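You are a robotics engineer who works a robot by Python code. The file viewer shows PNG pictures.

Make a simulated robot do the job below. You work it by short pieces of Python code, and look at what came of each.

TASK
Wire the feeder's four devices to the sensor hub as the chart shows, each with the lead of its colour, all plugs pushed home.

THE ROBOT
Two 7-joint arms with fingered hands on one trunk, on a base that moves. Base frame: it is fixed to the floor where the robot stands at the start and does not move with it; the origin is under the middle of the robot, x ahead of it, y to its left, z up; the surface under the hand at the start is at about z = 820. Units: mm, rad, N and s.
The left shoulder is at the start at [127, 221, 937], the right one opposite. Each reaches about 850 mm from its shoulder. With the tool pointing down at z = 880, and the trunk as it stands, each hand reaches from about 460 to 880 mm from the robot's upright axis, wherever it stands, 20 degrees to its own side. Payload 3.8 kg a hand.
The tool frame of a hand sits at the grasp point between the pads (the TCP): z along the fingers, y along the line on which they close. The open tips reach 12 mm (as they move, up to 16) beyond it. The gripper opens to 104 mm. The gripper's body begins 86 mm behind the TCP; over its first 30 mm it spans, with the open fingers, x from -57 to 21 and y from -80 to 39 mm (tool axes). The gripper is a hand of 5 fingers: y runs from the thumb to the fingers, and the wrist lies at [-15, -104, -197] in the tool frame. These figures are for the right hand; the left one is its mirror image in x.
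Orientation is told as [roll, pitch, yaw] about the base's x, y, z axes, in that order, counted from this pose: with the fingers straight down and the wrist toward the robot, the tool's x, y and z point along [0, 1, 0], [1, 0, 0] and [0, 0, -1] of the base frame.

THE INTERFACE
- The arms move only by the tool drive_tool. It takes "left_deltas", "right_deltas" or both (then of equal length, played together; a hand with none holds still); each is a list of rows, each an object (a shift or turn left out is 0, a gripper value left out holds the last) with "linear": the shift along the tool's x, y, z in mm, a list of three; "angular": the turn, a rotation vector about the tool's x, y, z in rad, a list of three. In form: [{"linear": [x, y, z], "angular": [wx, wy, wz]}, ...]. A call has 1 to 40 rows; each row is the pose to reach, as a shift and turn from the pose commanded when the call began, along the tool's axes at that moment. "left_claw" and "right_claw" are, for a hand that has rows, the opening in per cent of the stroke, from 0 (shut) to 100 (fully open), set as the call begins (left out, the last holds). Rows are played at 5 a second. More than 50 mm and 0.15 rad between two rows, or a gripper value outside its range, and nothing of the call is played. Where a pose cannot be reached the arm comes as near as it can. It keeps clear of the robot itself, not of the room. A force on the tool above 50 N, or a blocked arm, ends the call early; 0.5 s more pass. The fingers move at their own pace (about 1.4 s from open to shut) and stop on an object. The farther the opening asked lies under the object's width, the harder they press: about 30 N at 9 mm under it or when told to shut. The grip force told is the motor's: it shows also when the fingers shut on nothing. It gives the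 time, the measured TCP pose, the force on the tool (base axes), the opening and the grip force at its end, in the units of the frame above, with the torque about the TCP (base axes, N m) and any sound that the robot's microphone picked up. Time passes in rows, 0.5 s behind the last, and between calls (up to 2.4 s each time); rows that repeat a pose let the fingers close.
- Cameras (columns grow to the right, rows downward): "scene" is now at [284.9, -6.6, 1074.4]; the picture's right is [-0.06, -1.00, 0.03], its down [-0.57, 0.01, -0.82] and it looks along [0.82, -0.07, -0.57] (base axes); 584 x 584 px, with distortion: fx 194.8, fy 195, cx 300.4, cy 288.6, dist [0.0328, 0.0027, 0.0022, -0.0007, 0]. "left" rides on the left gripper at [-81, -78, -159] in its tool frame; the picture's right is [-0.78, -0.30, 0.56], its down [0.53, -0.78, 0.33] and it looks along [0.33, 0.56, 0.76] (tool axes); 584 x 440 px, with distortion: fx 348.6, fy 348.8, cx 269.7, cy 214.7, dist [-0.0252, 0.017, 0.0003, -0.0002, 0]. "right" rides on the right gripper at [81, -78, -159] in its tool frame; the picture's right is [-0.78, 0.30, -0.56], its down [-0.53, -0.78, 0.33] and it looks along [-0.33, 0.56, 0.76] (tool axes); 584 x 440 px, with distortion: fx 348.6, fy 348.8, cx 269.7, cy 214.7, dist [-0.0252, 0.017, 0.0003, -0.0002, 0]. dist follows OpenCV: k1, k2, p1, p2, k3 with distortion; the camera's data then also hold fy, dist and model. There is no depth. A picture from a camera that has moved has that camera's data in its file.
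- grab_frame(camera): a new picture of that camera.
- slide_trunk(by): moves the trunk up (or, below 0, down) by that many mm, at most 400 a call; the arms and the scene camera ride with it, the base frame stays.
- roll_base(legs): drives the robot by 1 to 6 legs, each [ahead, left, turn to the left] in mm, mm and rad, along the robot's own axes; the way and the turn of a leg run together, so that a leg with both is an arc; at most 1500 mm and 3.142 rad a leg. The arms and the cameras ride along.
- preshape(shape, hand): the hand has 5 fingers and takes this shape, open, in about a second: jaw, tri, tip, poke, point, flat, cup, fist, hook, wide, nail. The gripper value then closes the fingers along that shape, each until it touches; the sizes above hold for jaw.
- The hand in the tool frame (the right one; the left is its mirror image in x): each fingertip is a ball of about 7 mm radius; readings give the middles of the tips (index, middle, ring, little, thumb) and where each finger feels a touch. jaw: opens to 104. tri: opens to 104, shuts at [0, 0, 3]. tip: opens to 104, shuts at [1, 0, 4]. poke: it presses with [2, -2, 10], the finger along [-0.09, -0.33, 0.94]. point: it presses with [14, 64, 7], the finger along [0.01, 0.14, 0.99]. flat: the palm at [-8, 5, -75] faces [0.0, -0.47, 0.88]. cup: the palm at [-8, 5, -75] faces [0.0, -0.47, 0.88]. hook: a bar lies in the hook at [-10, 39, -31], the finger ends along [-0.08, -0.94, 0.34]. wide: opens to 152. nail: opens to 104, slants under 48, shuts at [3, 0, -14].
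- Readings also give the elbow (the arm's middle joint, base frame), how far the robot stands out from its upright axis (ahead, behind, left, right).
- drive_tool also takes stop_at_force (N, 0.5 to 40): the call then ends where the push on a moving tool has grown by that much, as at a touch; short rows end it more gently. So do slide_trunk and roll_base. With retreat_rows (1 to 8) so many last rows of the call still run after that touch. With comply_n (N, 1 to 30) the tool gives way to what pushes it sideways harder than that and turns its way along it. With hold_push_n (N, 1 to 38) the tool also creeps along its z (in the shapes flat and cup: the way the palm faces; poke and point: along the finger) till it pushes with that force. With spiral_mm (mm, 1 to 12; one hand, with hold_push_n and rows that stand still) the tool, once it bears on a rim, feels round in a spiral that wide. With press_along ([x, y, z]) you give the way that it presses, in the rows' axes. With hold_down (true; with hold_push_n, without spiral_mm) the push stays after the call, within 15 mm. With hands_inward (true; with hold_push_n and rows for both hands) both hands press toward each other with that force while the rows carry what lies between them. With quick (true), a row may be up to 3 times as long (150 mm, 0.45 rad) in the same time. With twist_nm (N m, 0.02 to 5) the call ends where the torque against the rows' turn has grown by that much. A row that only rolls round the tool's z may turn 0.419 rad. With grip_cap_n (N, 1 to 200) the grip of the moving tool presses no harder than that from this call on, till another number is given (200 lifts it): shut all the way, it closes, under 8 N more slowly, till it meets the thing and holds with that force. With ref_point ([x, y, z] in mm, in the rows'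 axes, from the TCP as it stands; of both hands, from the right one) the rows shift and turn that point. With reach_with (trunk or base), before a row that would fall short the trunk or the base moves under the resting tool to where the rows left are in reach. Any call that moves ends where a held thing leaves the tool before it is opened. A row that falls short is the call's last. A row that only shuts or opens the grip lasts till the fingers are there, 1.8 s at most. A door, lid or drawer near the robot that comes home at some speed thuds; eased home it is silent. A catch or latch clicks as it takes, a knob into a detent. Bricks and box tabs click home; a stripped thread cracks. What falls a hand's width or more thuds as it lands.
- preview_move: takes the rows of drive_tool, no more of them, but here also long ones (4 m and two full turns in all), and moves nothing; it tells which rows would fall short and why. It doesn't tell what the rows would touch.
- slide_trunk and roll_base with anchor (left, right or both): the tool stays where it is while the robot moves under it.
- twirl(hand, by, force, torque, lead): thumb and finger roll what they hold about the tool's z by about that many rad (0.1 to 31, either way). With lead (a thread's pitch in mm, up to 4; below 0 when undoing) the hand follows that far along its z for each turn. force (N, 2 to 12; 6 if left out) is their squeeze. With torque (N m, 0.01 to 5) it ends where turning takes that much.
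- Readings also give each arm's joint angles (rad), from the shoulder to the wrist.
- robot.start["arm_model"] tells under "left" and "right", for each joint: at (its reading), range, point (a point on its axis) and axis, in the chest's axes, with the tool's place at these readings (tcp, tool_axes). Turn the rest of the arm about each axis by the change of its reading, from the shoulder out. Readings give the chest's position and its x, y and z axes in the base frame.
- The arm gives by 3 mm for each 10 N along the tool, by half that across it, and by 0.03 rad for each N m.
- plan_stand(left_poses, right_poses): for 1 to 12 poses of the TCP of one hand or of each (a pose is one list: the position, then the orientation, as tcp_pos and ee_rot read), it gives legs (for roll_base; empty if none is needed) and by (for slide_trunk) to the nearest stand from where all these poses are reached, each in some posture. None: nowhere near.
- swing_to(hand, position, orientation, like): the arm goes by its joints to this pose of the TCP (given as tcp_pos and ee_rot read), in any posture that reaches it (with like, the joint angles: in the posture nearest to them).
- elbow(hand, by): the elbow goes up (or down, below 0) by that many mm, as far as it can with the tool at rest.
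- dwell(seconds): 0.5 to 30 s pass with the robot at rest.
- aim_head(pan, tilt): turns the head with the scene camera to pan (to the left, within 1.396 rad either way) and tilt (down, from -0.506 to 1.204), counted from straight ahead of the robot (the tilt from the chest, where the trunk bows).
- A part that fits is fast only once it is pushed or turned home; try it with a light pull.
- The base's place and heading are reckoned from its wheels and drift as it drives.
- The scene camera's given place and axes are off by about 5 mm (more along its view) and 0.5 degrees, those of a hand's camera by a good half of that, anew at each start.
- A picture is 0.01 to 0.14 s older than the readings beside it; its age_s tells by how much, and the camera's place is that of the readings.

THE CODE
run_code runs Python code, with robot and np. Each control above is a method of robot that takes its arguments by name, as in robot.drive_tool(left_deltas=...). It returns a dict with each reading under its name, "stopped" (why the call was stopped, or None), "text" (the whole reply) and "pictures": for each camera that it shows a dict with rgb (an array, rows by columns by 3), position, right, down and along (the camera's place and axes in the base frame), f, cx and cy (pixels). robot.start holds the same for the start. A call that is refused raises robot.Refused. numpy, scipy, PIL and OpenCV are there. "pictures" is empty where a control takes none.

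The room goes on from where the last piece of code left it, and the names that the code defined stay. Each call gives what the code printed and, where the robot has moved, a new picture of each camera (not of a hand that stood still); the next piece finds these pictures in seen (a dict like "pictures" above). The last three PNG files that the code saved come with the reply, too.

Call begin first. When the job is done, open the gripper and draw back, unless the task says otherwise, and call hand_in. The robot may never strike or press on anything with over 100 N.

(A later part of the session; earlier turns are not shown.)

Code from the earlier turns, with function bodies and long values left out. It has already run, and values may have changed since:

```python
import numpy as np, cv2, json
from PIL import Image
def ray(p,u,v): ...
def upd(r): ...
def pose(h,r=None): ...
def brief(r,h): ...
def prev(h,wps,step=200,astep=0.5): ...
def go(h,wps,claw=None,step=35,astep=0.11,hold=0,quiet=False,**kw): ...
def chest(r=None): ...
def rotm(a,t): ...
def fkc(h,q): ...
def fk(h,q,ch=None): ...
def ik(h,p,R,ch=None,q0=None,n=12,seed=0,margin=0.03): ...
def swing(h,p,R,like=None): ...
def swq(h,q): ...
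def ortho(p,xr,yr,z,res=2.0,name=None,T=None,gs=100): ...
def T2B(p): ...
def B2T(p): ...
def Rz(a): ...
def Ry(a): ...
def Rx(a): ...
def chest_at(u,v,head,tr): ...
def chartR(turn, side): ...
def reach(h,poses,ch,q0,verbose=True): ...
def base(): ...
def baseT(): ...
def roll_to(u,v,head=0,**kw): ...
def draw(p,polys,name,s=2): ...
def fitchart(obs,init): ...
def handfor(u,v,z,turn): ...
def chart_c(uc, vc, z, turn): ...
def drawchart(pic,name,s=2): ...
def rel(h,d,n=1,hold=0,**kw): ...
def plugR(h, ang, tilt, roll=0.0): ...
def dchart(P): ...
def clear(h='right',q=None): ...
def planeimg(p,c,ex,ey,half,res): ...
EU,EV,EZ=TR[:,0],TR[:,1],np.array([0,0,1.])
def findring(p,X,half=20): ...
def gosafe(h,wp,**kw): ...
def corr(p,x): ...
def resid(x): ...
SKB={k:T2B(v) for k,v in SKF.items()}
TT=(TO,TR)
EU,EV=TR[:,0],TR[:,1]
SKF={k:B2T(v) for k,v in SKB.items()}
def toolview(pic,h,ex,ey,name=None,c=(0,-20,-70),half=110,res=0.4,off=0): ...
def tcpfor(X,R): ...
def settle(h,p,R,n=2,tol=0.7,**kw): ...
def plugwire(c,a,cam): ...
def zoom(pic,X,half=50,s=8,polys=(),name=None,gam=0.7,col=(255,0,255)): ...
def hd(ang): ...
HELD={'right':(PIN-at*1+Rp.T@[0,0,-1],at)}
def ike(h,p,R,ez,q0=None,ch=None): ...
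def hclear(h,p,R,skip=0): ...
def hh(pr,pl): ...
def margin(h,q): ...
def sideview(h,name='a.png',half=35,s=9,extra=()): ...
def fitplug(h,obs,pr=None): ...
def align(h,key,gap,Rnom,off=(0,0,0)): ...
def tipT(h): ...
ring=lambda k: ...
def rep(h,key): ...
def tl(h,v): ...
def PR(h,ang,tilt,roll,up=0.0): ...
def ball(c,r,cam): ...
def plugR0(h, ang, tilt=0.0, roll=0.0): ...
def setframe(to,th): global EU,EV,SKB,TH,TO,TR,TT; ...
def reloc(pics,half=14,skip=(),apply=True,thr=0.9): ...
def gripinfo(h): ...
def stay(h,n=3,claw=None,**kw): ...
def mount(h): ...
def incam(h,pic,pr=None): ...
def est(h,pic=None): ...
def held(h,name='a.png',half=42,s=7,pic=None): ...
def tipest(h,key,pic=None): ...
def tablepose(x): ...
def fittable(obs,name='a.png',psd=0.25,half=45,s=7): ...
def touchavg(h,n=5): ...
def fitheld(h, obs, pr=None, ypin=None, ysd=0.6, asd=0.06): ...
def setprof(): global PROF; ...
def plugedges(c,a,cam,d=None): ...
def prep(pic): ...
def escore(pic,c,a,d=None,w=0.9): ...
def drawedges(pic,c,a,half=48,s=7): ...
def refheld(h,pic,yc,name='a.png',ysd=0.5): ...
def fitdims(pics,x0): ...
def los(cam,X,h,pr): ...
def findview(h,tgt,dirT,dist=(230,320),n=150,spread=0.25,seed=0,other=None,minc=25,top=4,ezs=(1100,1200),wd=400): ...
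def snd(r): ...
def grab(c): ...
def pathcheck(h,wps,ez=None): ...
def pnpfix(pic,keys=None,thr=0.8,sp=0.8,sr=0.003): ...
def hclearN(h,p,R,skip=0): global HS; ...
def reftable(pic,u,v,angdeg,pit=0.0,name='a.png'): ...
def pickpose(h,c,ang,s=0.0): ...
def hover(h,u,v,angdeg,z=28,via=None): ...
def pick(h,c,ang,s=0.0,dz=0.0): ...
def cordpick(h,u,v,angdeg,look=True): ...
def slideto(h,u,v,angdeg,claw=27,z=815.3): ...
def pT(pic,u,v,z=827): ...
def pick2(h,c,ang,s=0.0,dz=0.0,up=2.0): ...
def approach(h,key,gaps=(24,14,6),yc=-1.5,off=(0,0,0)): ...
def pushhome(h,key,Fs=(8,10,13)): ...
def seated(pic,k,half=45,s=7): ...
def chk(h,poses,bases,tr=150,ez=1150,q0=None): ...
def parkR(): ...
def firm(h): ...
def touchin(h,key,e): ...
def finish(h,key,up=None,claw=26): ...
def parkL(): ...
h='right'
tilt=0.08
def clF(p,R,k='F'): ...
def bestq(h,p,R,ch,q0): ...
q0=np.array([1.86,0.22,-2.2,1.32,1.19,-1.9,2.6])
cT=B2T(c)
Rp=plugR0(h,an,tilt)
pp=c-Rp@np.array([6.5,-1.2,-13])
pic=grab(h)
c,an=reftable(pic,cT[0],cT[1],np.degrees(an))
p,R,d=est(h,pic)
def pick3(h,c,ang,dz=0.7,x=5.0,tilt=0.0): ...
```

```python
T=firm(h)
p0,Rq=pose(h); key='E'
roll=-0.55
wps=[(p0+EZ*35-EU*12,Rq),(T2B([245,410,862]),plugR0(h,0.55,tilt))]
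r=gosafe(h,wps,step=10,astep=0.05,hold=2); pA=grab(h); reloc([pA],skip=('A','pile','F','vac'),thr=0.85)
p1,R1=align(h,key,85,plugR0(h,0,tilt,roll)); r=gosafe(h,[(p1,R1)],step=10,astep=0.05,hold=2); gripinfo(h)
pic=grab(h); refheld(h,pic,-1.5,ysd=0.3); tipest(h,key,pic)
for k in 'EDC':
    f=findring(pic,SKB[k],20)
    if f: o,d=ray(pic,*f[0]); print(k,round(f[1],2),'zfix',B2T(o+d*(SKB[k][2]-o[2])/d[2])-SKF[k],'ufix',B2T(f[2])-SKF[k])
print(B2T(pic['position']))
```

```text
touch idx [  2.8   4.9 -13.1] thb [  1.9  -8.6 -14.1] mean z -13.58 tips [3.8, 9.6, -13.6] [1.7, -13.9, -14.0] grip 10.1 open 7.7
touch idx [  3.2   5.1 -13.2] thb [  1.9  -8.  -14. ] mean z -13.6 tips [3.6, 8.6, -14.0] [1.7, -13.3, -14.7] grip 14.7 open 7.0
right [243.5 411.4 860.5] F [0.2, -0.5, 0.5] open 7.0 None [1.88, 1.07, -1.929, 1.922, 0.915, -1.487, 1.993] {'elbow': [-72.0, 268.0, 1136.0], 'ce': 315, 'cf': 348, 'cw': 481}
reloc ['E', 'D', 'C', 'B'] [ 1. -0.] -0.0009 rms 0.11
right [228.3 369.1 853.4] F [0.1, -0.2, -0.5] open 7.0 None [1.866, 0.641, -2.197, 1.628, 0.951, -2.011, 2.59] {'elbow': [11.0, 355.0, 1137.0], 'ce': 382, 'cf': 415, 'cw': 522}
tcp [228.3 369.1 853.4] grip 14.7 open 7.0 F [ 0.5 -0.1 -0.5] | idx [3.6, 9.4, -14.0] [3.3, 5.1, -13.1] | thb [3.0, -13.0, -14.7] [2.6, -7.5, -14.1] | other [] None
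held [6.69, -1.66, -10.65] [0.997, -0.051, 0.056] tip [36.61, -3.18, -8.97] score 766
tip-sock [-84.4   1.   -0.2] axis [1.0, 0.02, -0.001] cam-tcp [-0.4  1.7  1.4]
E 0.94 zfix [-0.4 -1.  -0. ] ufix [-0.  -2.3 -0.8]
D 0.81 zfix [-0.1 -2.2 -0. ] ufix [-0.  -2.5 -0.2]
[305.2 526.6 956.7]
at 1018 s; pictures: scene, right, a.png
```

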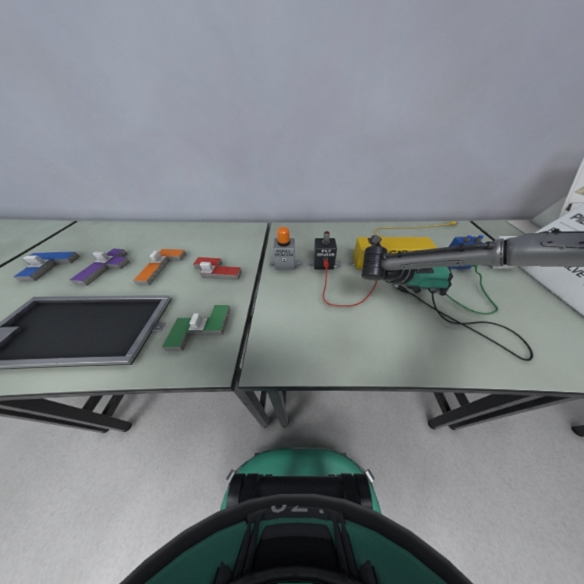

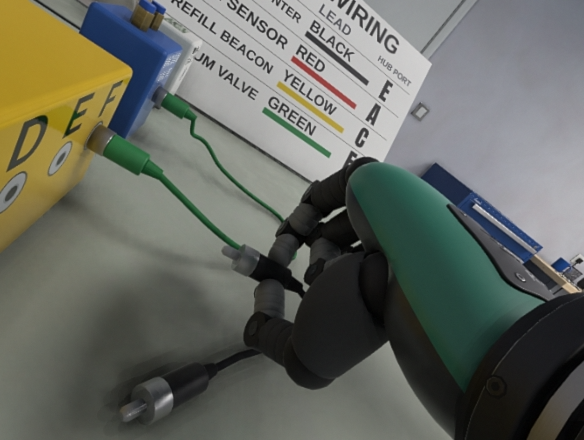

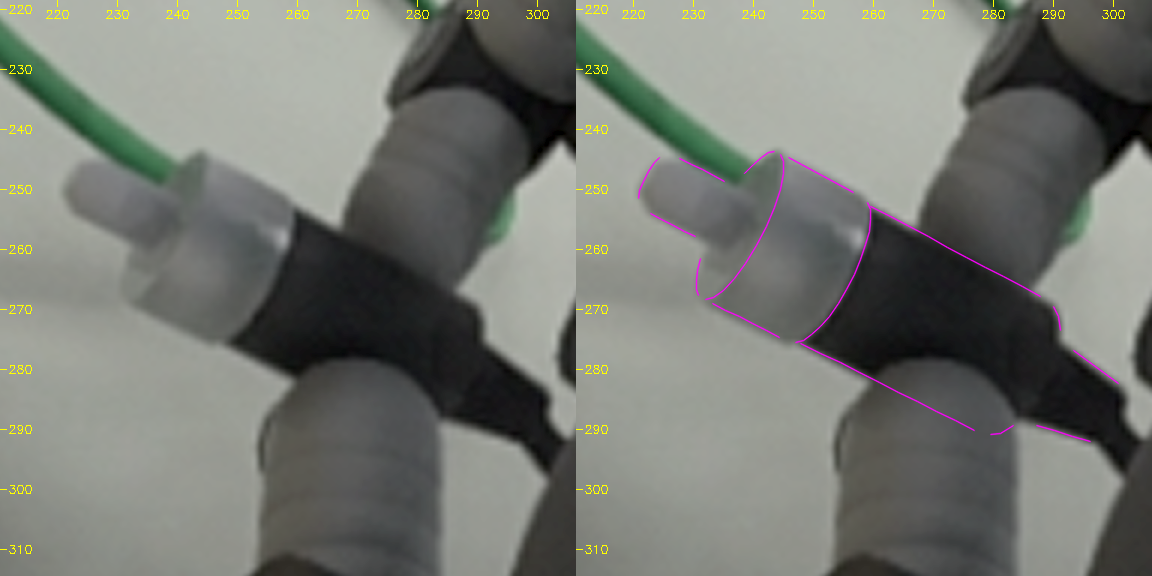

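```python
r=upd(robot.elbow(hand='right',by=30)); print(r['right_joint angles'],clear())
p1,R1=align(h,key,42,plugR0(h,0,tilt,roll)); r=gosafe(h,[(p1,R1)],step=8,astep=0.05,hold=2,stop_at_force=3); gripinfo(h)
pic=grab(h); refheld(h,pic,-1.5,ysd=0.3); tipest(h,key,pic)
pe,Re=align(h,key,-11,pose(h)[1]); print(hclearN(h,pe,Re,0),clF(pe,Re),clF(pe,Re,'A')); prev(h,[(pe,Re)]);
```

```text
[1.951, 0.562, -2.346, 1.609, 1.082, -1.925, 2.648] {'elbow': [20.0, 373.0, 1161.0], 'ce': 409, 'cf': 442, 'cw': 522}
right [270.4 369.  852.2] F [-0.9, -0.5, -0.6] open 7.0 None [1.922, 0.469, -2.34, 1.403, 1.096, -1.866, 2.55] {'elbow': [32.0, 397.0, 1150.0], 'ce': 425, 'cf': 458, 'cw': 523}
tcp [270.4 369.  852.2] grip 15.1 open 7.0 F [ 0.1  0.2 -0.4] | idx [3.6, 9.4, -14.0] [3.2, 5.0, -13.0] | thb [3.0, -13.0, -14.7] [3.0, -7.9, -13.5] | other [] None
held [6.4, -1.68, -10.32] [0.997, -0.042, 0.072] tip [36.29, -2.95, -8.18] score 756
tip-sock [-41.8  -0.7  -2. ] axis [1.0, -0.01, -0.007] cam-tcp [1.  0.8 1.1]
{'hub': (7, 9), 'table': (23, 6), 'pile': (45, 21)} (9, 2) (34, 19)
every row is in reach
right fingertips at the last pose, as now bent (base frame): [[764.0, 89.0, 874.0], [746.0, 122.0, 904.0], [729.0, 124.0, 907.0], [716.0, 127.0, 909.0], [762.0, 109.0, 862.0]]
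at 1021 s; pictures: scene, right, a.png
```

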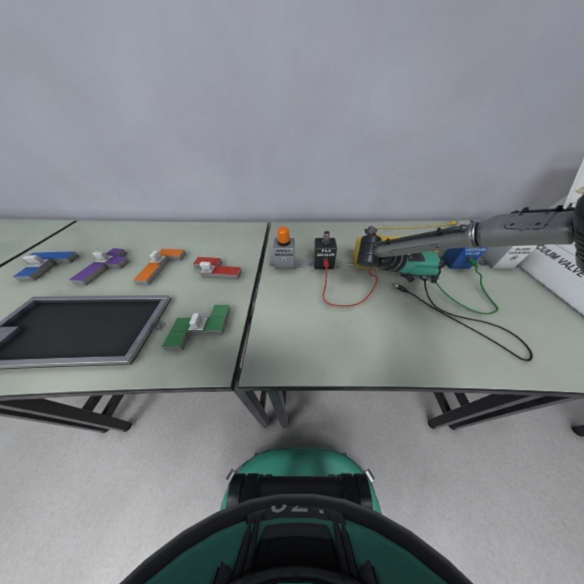

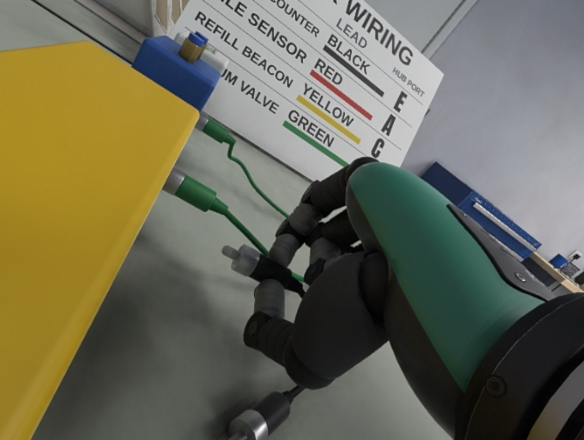

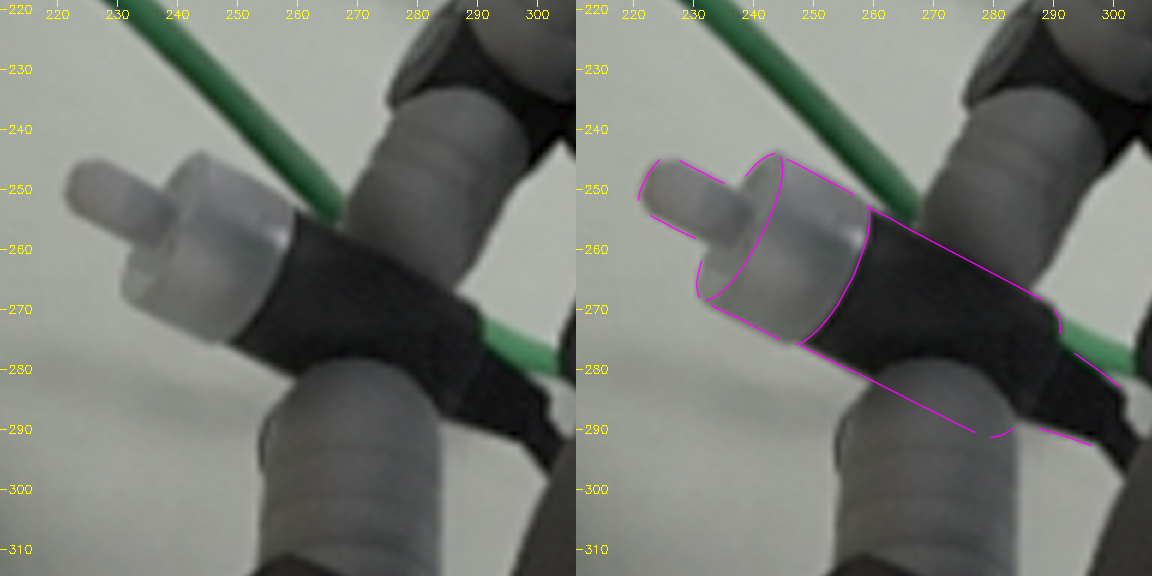

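```python
a_=np.array([0.997,-0.046,0.064]); HELD[h]=(np.array([6.55,-1.67,-10.5]),a_/np.linalg.norm(a_))
e,pic=approach(h,key,off=(0,-0.5,0))
Image.fromarray(pic['rgb']).resize((1168,880),Image.BICUBIC).save('b.png')
e=touchin(h,key,e)
```

```text
tip-sock [-41.6  -0.4  -1.7] axis [1.0, -0.003, -0.002] cam-tcp [1.  0.8 1.1]
tip-sock [-24.3   0.6   1.1] axis [1.0, -0.005, -0.002] cam-tcp [0.2 0.4 0.2]
tip-sock [-14.3  -0.1  -0.3] axis [1.0, -0.004, -0.001] cam-tcp [ 0.2  0.2 -0.5]
tip-sock [-6.9  0.2  0.3] axis [1.0, -0.004, -0.002] cam-tcp [-0.6  1.2  0.4]
filtered [-6.4  0.3  0.1]
tcp [305.9 369.4 854.5] grip 15.4 open 7.0 F [-0.  0. -0.] | idx [3.6, 9.4, -14.0] [3.4, 5.9, -12.4] | thb [3.0, -13.0, -14.7] [2.6, -8.7, -13.4] | other [] None
tcp [312.7 368.7 854.9] grip 14.5 open 6.3 F [-0.6 -0.5  0.1] | idx [3.2, 9.9, -12.2] [3.0, 6.1, -13.5] | thb [0.4, -13.0, -15.1] [1.8, -7.9, -14.3] | other [] stopped in row 9 (right hand): the force on the tool changed by as muc
["stopped in row 9 (right hand): the force on the tool changed by as much as was asked; the commanded pose now lies on the row's line, as far along as the tool got"]
tip-sock [ 0.9 -0.8  0.4] axis [1.0, -0.003, -0.0] cam-tcp [ 1.4  0.5 -0.3]
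tcp [315.5 368.  854.7] grip 15.6 open 6.7 F [-3.2 -0.9  0.5] | idx [4.2, 9.7, -12.4] [4.2, 6.3, -13.5] | thb [2.3, -13.4, -14.7] [1.8, -8.3, -13.4] | other [] None
[]
tip-sock [ 3.4 -1.3  0.8] axis [1.0, -0.006, -0.001] cam-tcp [0.8 1.2 0.9]
at 1029 s; pictures: scene, right, b.png, a.png
```

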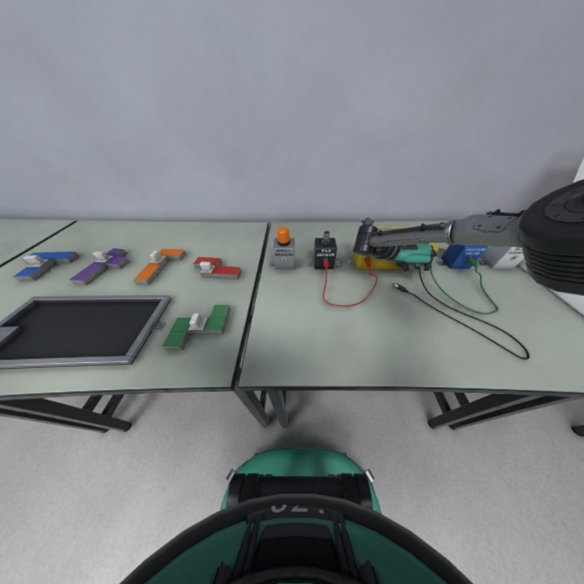

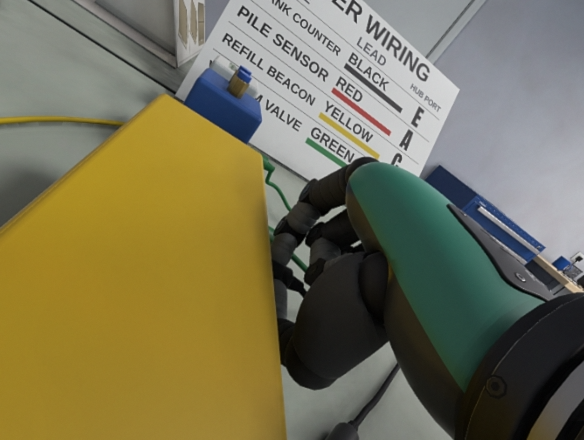

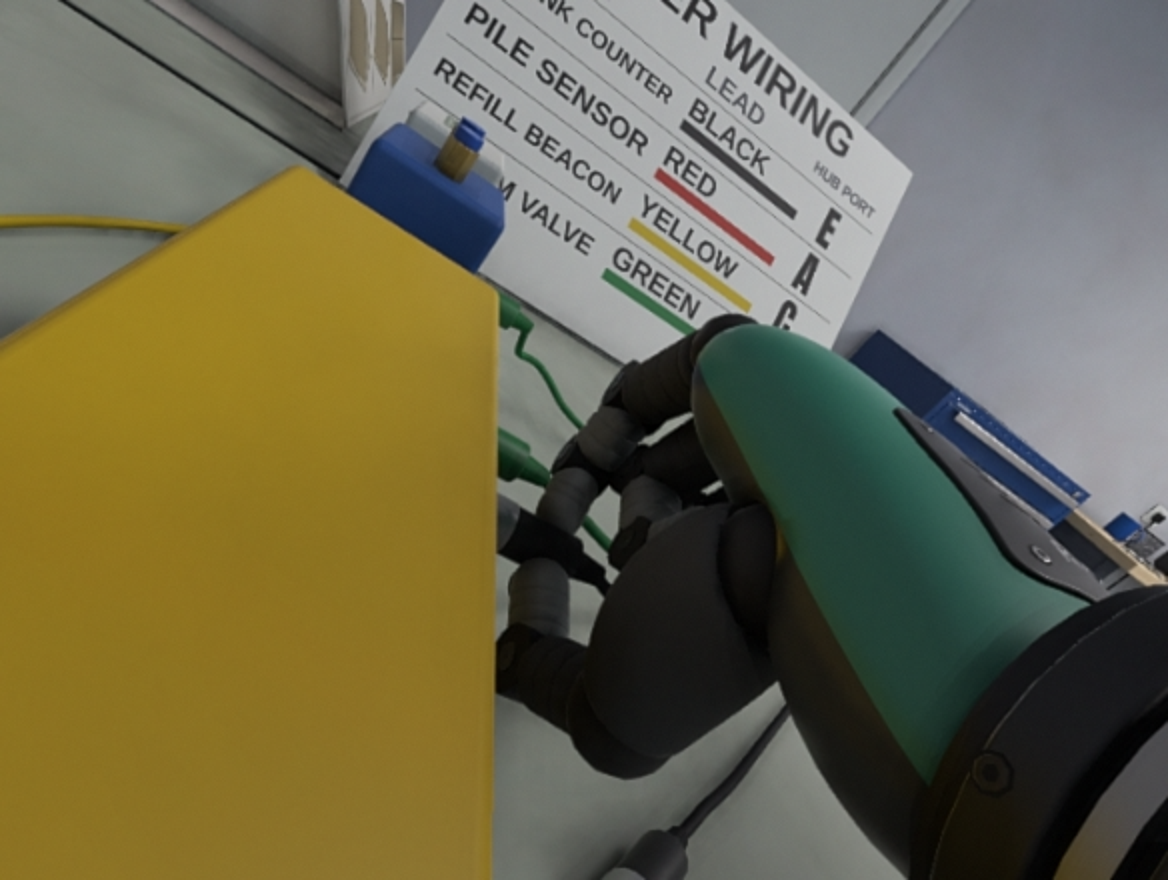

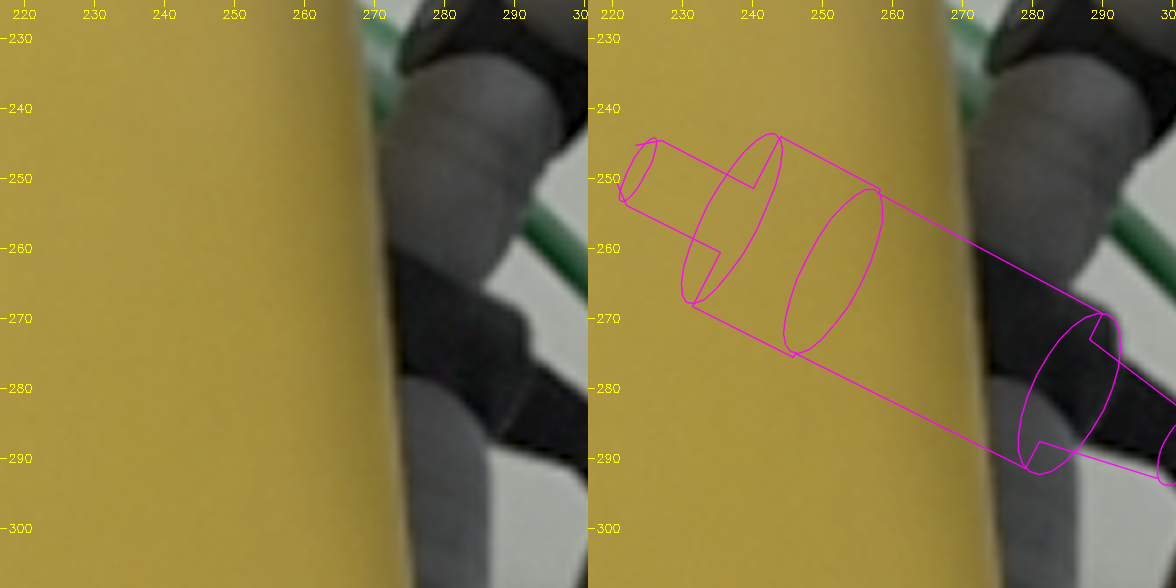

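```python
ok=pushhome(h,key,Fs=(6,8)); held(h);
```

```text
tcp [316.2 367.6 854.5] grip 15.0 open 6.0 F [-5.6 -2.1  1.1] | idx [8.1, 8.5, -13.3] [7.7, 6.3, -12.6] | thb [2.9, -12.6, -14.7] [3.9, -8.5, -14.2] | other [] None
6 []
tip-sock [ 3.3 -3.  -0.3] axis [1.0, -0.009, 0.001] cam-tcp [-0.8 -1.2 -0.9]
tcp [318.9 369.3 854.9] grip 15.2 open 6.8 F [-6.2  0.2  0.2] | idx [3.2, 8.9, -14.2] [2.7, 5.6, -13.3] | thb [2.9, -12.6, -14.7] [2.8, -9.0, -13.4] | other [] None
8 []
tip-sock [6.5 0.  0.9] axis [1.0, -0.001, 0.0] cam-tcp [0.3 0.9 0.7]
at 1033 s; pictures: scene, a.png
```

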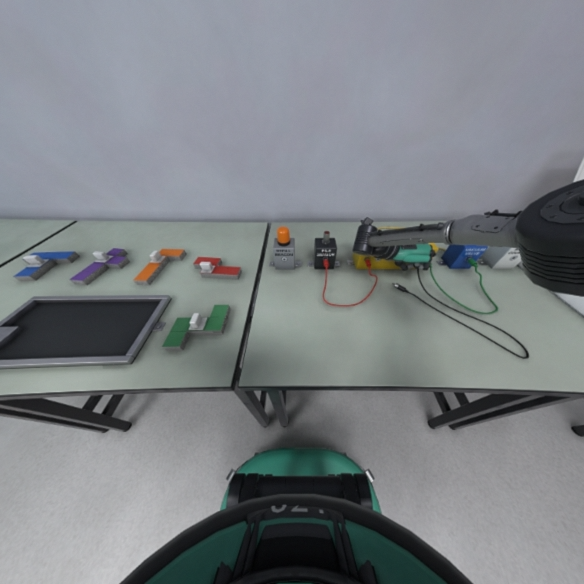

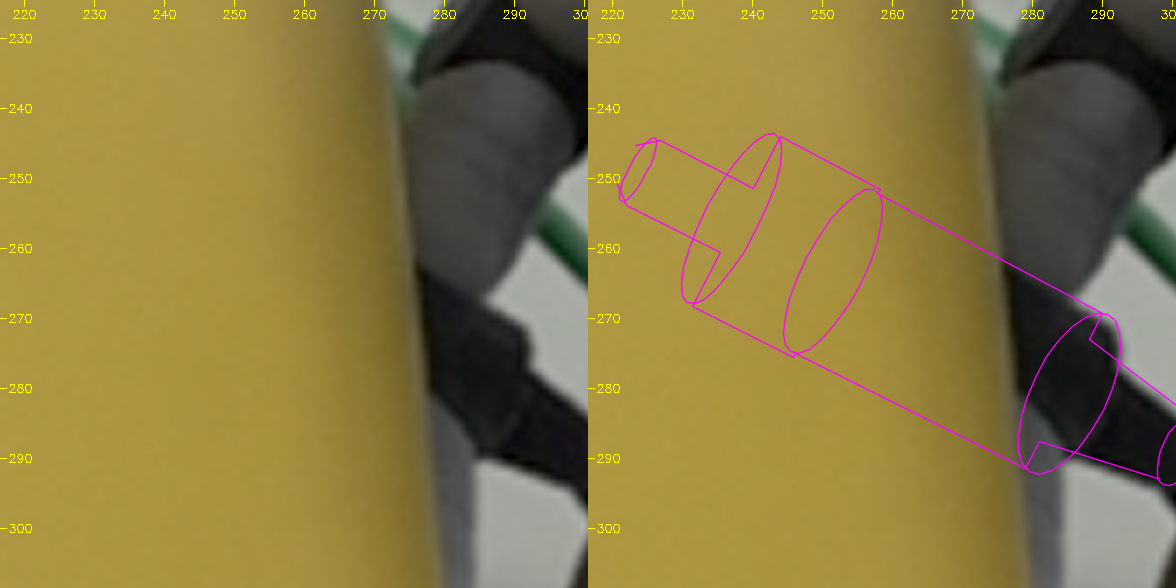

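```python
ok=pushhome(h,key,Fs=(10,13)); print(ok); held(h);
```

```text
tcp [317.8 369.8 854.1] grip 14.9 open 6.8 F [-9.   0.4  0.2] | idx [3.0, 10.1, -14.0] [3.4, 4.5, -13.1] | thb [2.1, -12.6, -15.2] [2.0, -8.1, -14.6] | other [] None
10 []
tip-sock [ 6.1 -0.1  0.1] axis [1.0, -0.005, 0.0] cam-tcp [1.6 0.  0.8]
tcp [322.3 368.4 854.9] grip 15.4 open 6.8 F [-10.6   0.3   0.2] | idx [3.0, 10.1, -14.0] [3.0, 5.0, -13.1] | thb [2.1, -12.6, -15.2] [2.4, -7.0, -14.6] | other [] None
13 ['heard: snap']
tip-sock [10.2 -0.3  0.8] axis [1.0, -0.003, 0.001] cam-tcp [0.8 2.  0.5]
True
at 1038 s; pictures: scene, right, a.png
```

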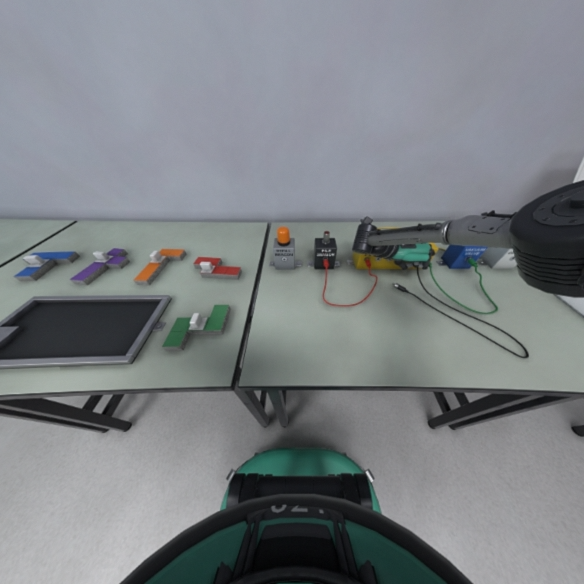

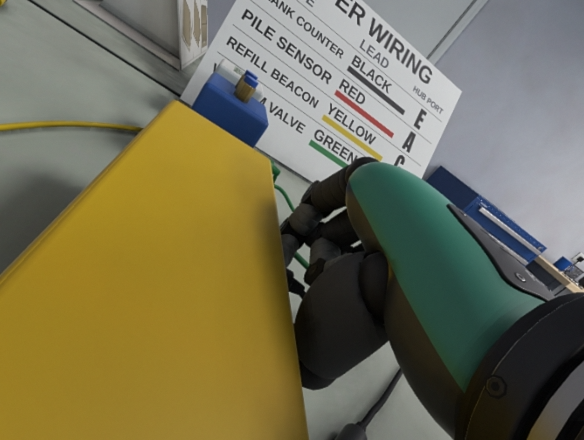

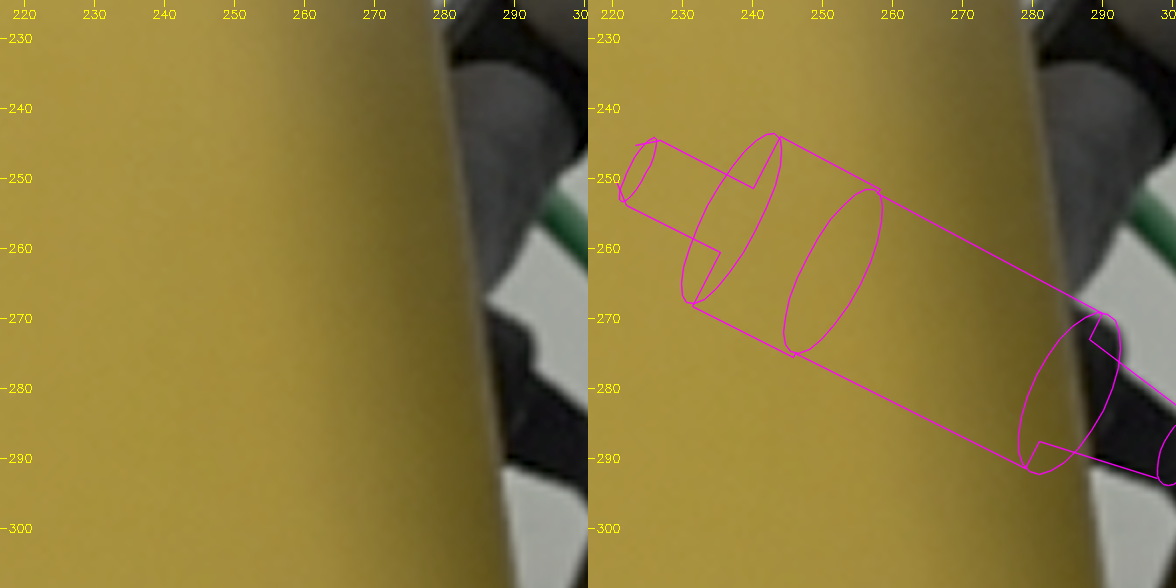

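```python
finish(h,key,up=-pose(h)[1][:,2],claw=24)
r=gosafe(h,[(T2B([275,395,925]),plugR0(h,0.15,0.05,-0.35)),(T2B([190,400,935]),plugR0(h,0.9))],step=20,hold=2)
pic=grab(h); reloc([pic],skip=('A','pile','F','vac','E'),thr=0.85)
Image.fromarray(seated(pic,'E')).save('b.png'); ortho(pic,(100,400),(250,600),827,res=0.4,name='a.png',T=TT,gs=50);
```

```text
tcp [322.8 368.2 854.4] grip 15.4 open 6.5 F [-9.7 -0.1  0.8] | idx [2.4, 9.6, -13.1] [3.1, 5.0, -12.5] | thb [2.1, -12.6, -15.2] [2.1, -8.7, -13.5] | other [] None
[]
tip-sock [10.6 -1.   0.6] axis [1.0, -0.004, 0.0] cam-tcp [0.7 1.2 1.1]
tcp [322.4 368.6 854.6] grip 14.9 open 6.5 F [-3.2 -0.8  0.5] | idx [4.0, 9.0, -14.7] [3.1, 5.2, -12.8] | thb [3.0, -12.6, -15.6] [2.8, -7.4, -14.3] | other [] None
tcp [323.1 368.7 854.3] grip 0.1 open 24.9 F [-0.5 -0.1  0.3] | idx [2.1, 20.6, -14.3] None | thb [1.5, -20.2, -14.9] None | other [] None
tcp [317.1 389.7 885.9] grip 0.1 open 24.9 F [ 0.5 -0.2  0.4] | idx [2.1, 20.6, -14.3] None | thb [1.5, -20.2, -14.9] None | other [] None
[]
right [190.5 399.2 938. ] F [0.0, 0.1, 0.3] open 24.9 None [2.285, 1.321, -2.112, 2.18, 1.028, -1.457, 1.555] {'elbow': [-146.0, 236.0, 1160.0], 'ce': 323, 'cf': 356, 'cw': 493}
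reloc ['D', 'C', 'B'] [-1.8  0.2] 0.0002 rms 0.12
at 1049 s; pictures: scene, right, b.png, a.png
```

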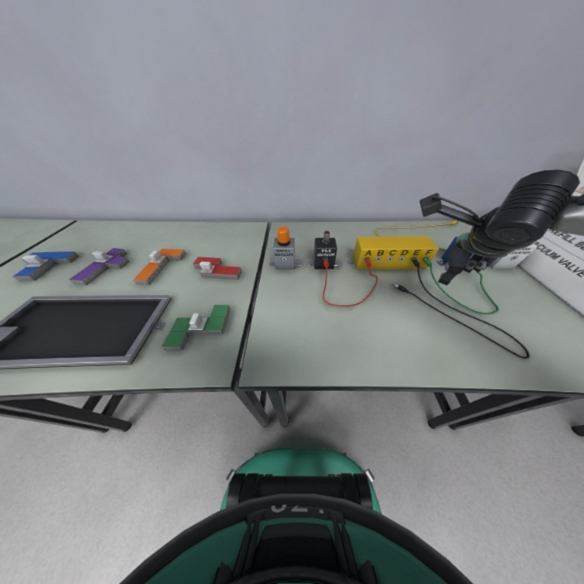

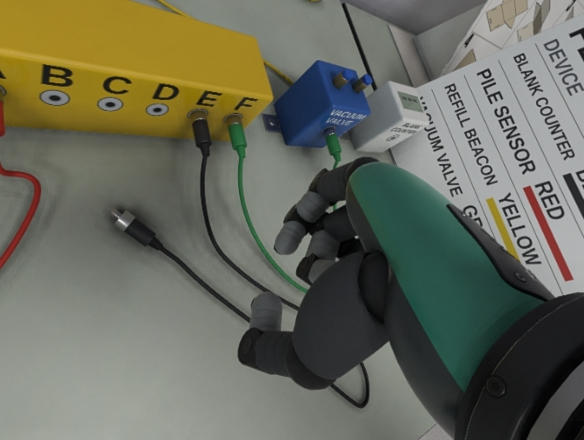

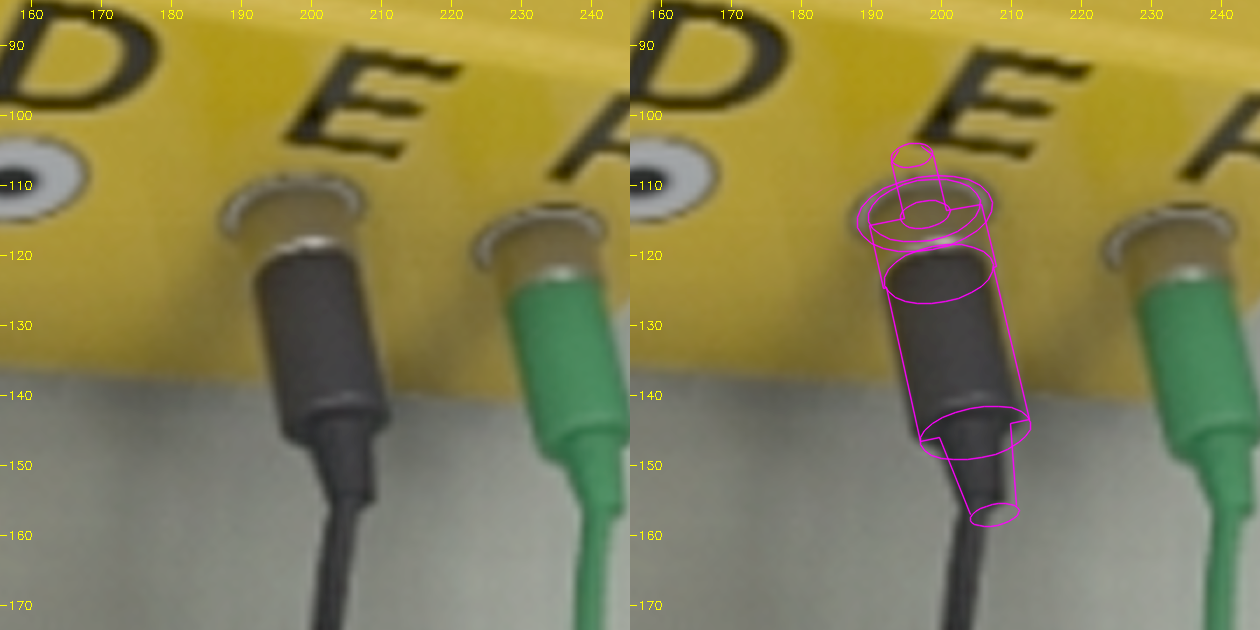

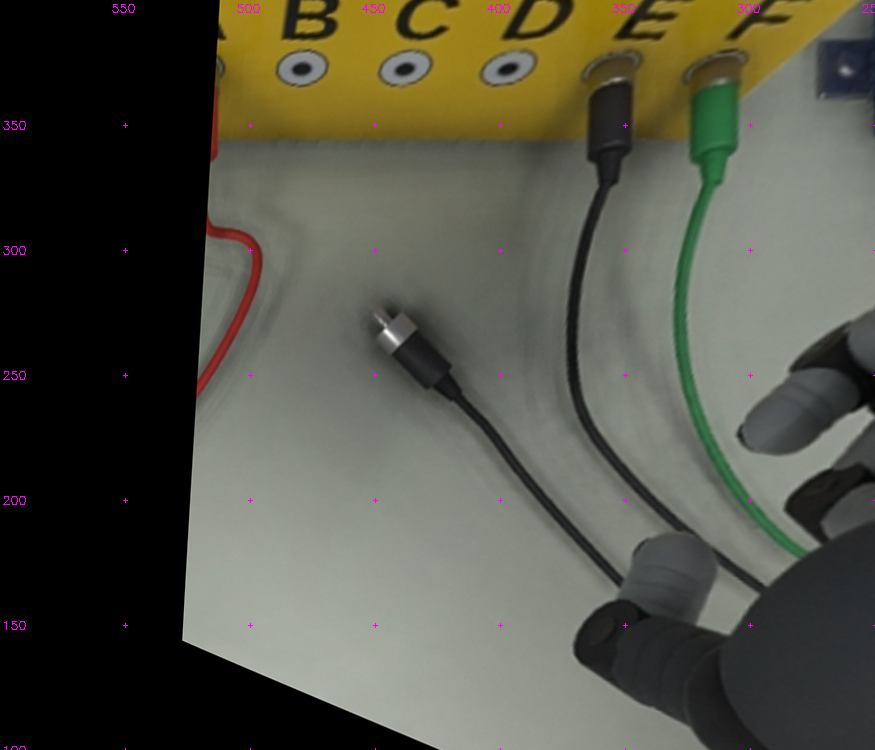

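```python
c,an=reftable(pic,257,432,43,name=None); cT=B2T(c)
HELD['right']=(np.array([5.5,-1.6,-10.8]),np.array([0.998,-0.04,0.04]))
Rp=plugR0(h,an,0.05); pp=c-Rp@np.array([5.5,-1.2,-13])
chk(h,[(pp,Rp),align(h,'cnt',100,plugR0(h,0.3)),align(h,'cnt',40,plugR0(h,0)),align(h,'cnt',-11,plugR0(h,0))],[(-270,380),(-280,330)],ez=1180)
p,R=align(h,'cnt',-11,plugR0(h,0)); print(hclearN(h,p,R,0))
```

```text
plug [255.9 431.3 827. ] heading 43.5 score 609
right base -270 380
    [253.2 427.1 813.8] 0.0 [2.02, -0.13, -2.2, 1.43, 1.43, -1.38, 2.39] 0.28 [  71.1  219.1 1180. ] ce 285
    [213.2  80.  852.4] 0.0 [2.12, 0.83, -2.22, 1.89, 1.33, -1.69, 2.63] 0.32 [  -3.8  -41.3 1180. ] ce 63
    [273.2  80.1 852.4] 0.0 [2.08, 0.69, -2.22, 1.62, 1.38, -1.62, 2.51] 0.35 [  23.1   -9.2 1180. ] ce 87
    [324.2  80.1 852.4] 0.0 [2.05, 0.54, -2.27, 1.35, 1.47, -1.54, 2.38] 0.29 [  46.6   29.4 1180. ] ce 119
right base -280 330
    [253.2 427.1 813.8] 0.0 [2.05, -0.36, -2.32, 1.18, 1.66, -1.3, 2.3] 0.04 [  39.7  232.2 1180. ] ce 296
    [213.2  80.  852.4] 0.0 [2.07, 0.68, -2.16, 1.82, 1.4, -1.71, 2.7] 0.3 [  15.   -56.5 1180. ] ce 51
    [273.2  80.1 852.4] 0.0 [2.05, 0.55, -2.19, 1.55, 1.45, -1.64, 2.56] 0.37 [  35.4  -22.9 1180. ] ce 76
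    [324.2  80.1 852.4] 0.0 [2.04, 0.39, -2.28, 1.27, 1.55, -1.55, 2.41] 0.29 [  53.1   19.1 1180. ] ce 110
{'cnt': (12, 1), 'table': (38, 0), 'chart': (47, 3)}
at 1049 s; pictures: none, as the robot has not moved
```

```python
r=gosafe(h,[(T2B([200,650,1000]),plugR0(h,1.0))],step=30)
r=roll_to(-280,385); print(clear())
r=gosafe(h,[(T2B([190,410,935]),plugR0(h,1.0))],step=25,hold=2)
pic=grab(h); reloc([pic],skip=('A','pile','F','vac','E'),thr=0.85)
c,an=reftable(pic,cT[0],cT[1],np.degrees(an),name=None); cT=B2T(c)
tilt=0.05; Rp=plugR0(h,an,tilt); pp=c-Rp@np.array([5.5,-1.2,-13])
r=gosafe(h,[(pp+[0,0,75]-EU*20,Rp),(pp+[0,0,28],Rp)],step=15,astep=0.07,claw=24,hold=1,stop_at_force=4)
pic=grab(h); c,an=reftable(pic,cT[0],cT[1],np.degrees(an),name='b.png')
p,R,d=est(h,pic); ct=R.T@(c-p); print('in tool',ct,R.T@hd(an),d)
if abs(ct[1])<5: T=pick3(h,c,an,dz=0.3,x=5.5,tilt=tilt)
```

```text
right [198.3 651.2 998.7] F [-0.9, 0.7, 0.3] open 24.9 None [2.251, 0.543, -1.859, 1.979, 1.367, -1.625, 1.941] {'elbow': [2.0, 384.0, 1242.0], 'ce': 459, 'cf': 492, 'cw': 731}
base [-274.9  393.9    0. ] 0.003 None [549.0, 331.0, 559.0, 412.0]
{'elbow': [16.0, 44.0, 1241.0], 'ce': 166, 'cf': 199, 'cw': 435}
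right [189.4 411.9 934.4] F [-0.3, -0.1, 0.1] open 24.9 None [2.1, 0.204, -1.862, 1.841, 1.323, -1.644, 2.176] {'elbow': [56.0, 141.0, 1217.0], 'ce': 235, 'cf': 268, 'cw': 493}
reloc ['D', 'C', 'B'] [1.5 2.4] -0.001 rms 0.1
plug [255.2 431.3 827. ] heading 42.9 score 574
right [253.2 427.5 842.9] F [0.5, -0.1, 0.4] open 24.9 None [1.895, 0.005, -1.988, 1.431, 1.255, -1.564, 2.306] {'elbow': [70.0, 196.0, 1155.0], 'ce': 252, 'cf': 285, 'cw': 478}
plug [256.2 431.8 827. ] heading 43.5 score 619
in tool [ 4.  -1.3 16.5] [ 1. -0.  0.] [0.8 0.2 0.8]
tcp [253.9 427.8 818.1] grip 0.1 open 24.9 F [ 0.4 -1.   0.1] | idx [2.1, 20.6, -14.3] None | thb [1.5, -20.2, -14.9] None | other [] None
tcp [254.6 427.8 813. ] grip 0.1 open 24.9 F [-0.7 -0.8  1. ] | idx [2.5, 18.8, -14.7] [4.8, 16.3, -7.0] | thb [1.5, -20.2, -14.9] None | other [] stopped in row 5 (right hand): the force on the tool changed by as muc
plug [255.5 433.2 827. ] heading 44.5 score 574
in tool [  5.1  -2.5 -13.7]
tcp [252.4 427.1 813.6] grip 5.2 open 8.8 F [ 0.  -0.   0.3] | idx [4.1, 10.9, -12.5] [3.1, 5.7, -12.8] | thb [2.1, -13.6, -15.1] [3.0, -8.6, -14.8] | other [] None
touch idx [  2.8   5.5 -13.1] thb [  3.1  -8.2 -13.8] mean z -13.45 tips [4.1, 10.9, -12.5] [2.1, -13.6, -15.1] grip 5.4 open 8.7
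held [6.12, -1.53, -12.0] [0.993, -0.019, 0.113] tip [35.92, -2.09, -8.61] score 580
at 1070 s; pictures: scene, right, left, b.png, a.png
```

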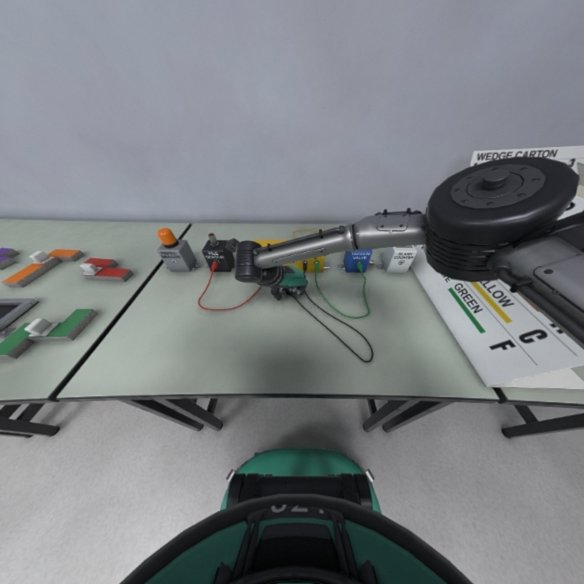

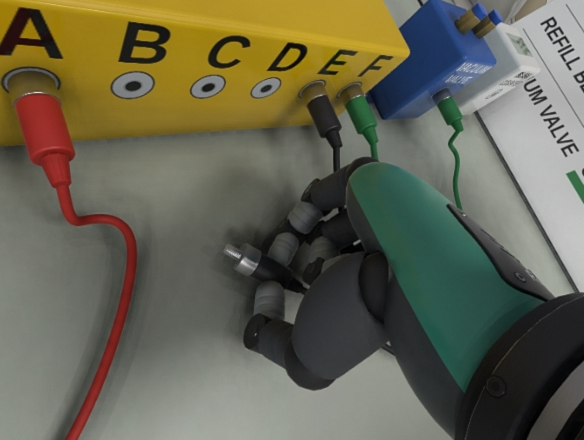

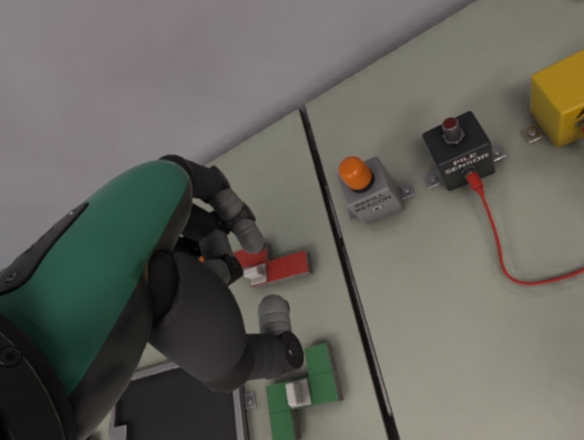

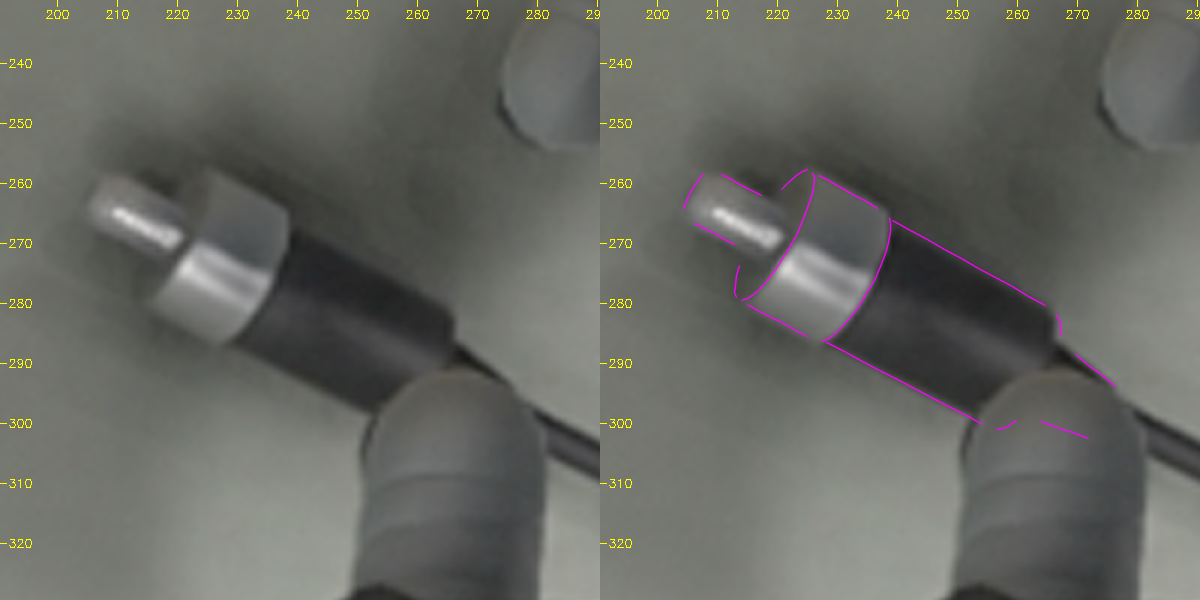

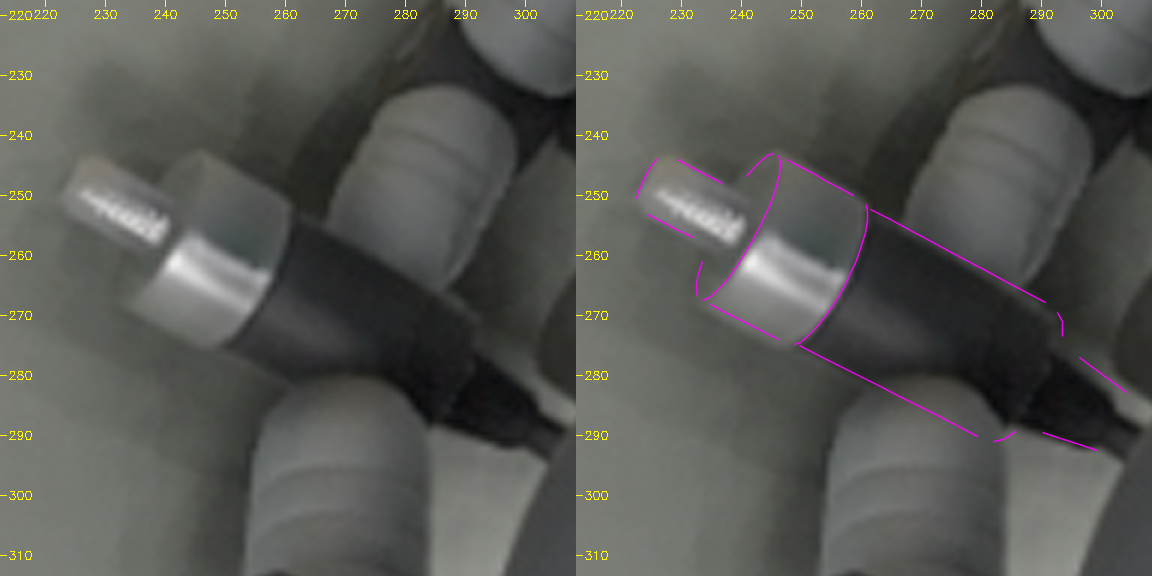

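```python
T=firm(h); key='cnt'
p0,Rq=pose(h)
r=gosafe(h,[(p0+EZ*55-EU*5,Rq)],step=10)
r=upd(robot.elbow(hand='right',by=50)); print(r['right_joint angles'],clear())
wps=[(T2B([245,300,885]),plugR0(h,0.55,tilt)),(T2B([240,170,880]),plugR0(h,0.5,tilt))]
pathcheck(h,wps); r=gosafe(h,wps,step=9,astep=0.05,hold=2); gripinfo(h); pA=grab(h)
```

```text
touch idx [  3.2   6.  -13.2] thb [  1.9  -7.8 -14. ] mean z -13.58 tips [2.8, 9.9, -12.1] [1.7, -13.0, -15.1] grip 9.8 open 6.6
touch idx [  2.8   5.7 -12.9] thb [  1.9  -7.8 -15. ] mean z -13.95 tips [2.8, 9.9, -12.1] [2.0, -12.8, -16.5] grip 15.1 open 6.8
right [245.8 427.9 874.7] F [-0.1, -0.3, -0.1] open 6.8 None [1.941, 0.044, -1.937, 1.494, 1.274, -1.607, 2.288] {'elbow': [67.0, 185.0, 1173.0], 'ce': 251, 'cf': 284, 'cw': 490}
[2.142, -0.059, -2.157, 1.496, 1.515, -1.408, 2.325] {'elbow': [53.0, 212.0, 1222.0], 'ce': 299, 'cf': 332, 'cw': 489}
{'table': 45, 'hub': 66, 'vac': 75, 'ik': np.float64(-0.0)} [2.23, 0.68, -2.28, 1.95, 1.26, -1.46, 2.33]
right [238.8 170.1 879.5] F [0.3, -0.6, -0.8] open 7.1 None [2.142, 0.726, -2.171, 1.943, 1.201, -1.541, 2.299] {'elbow': [2.0, -6.0, 1201.0], 'ce': 103, 'cf': 136, 'cw': 287}
tcp [238.8 170.1 879.5] grip 14.6 open 7.1 F [ 0.3 -0.2 -0. ] | idx [4.5, 9.4, -14.7] [3.2, 4.9, -13.8] | thb [2.0, -13.6, -15.1] [2.0, -7.5, -14.0] | other [] None
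at 1084 s; pictures: scene, right
```

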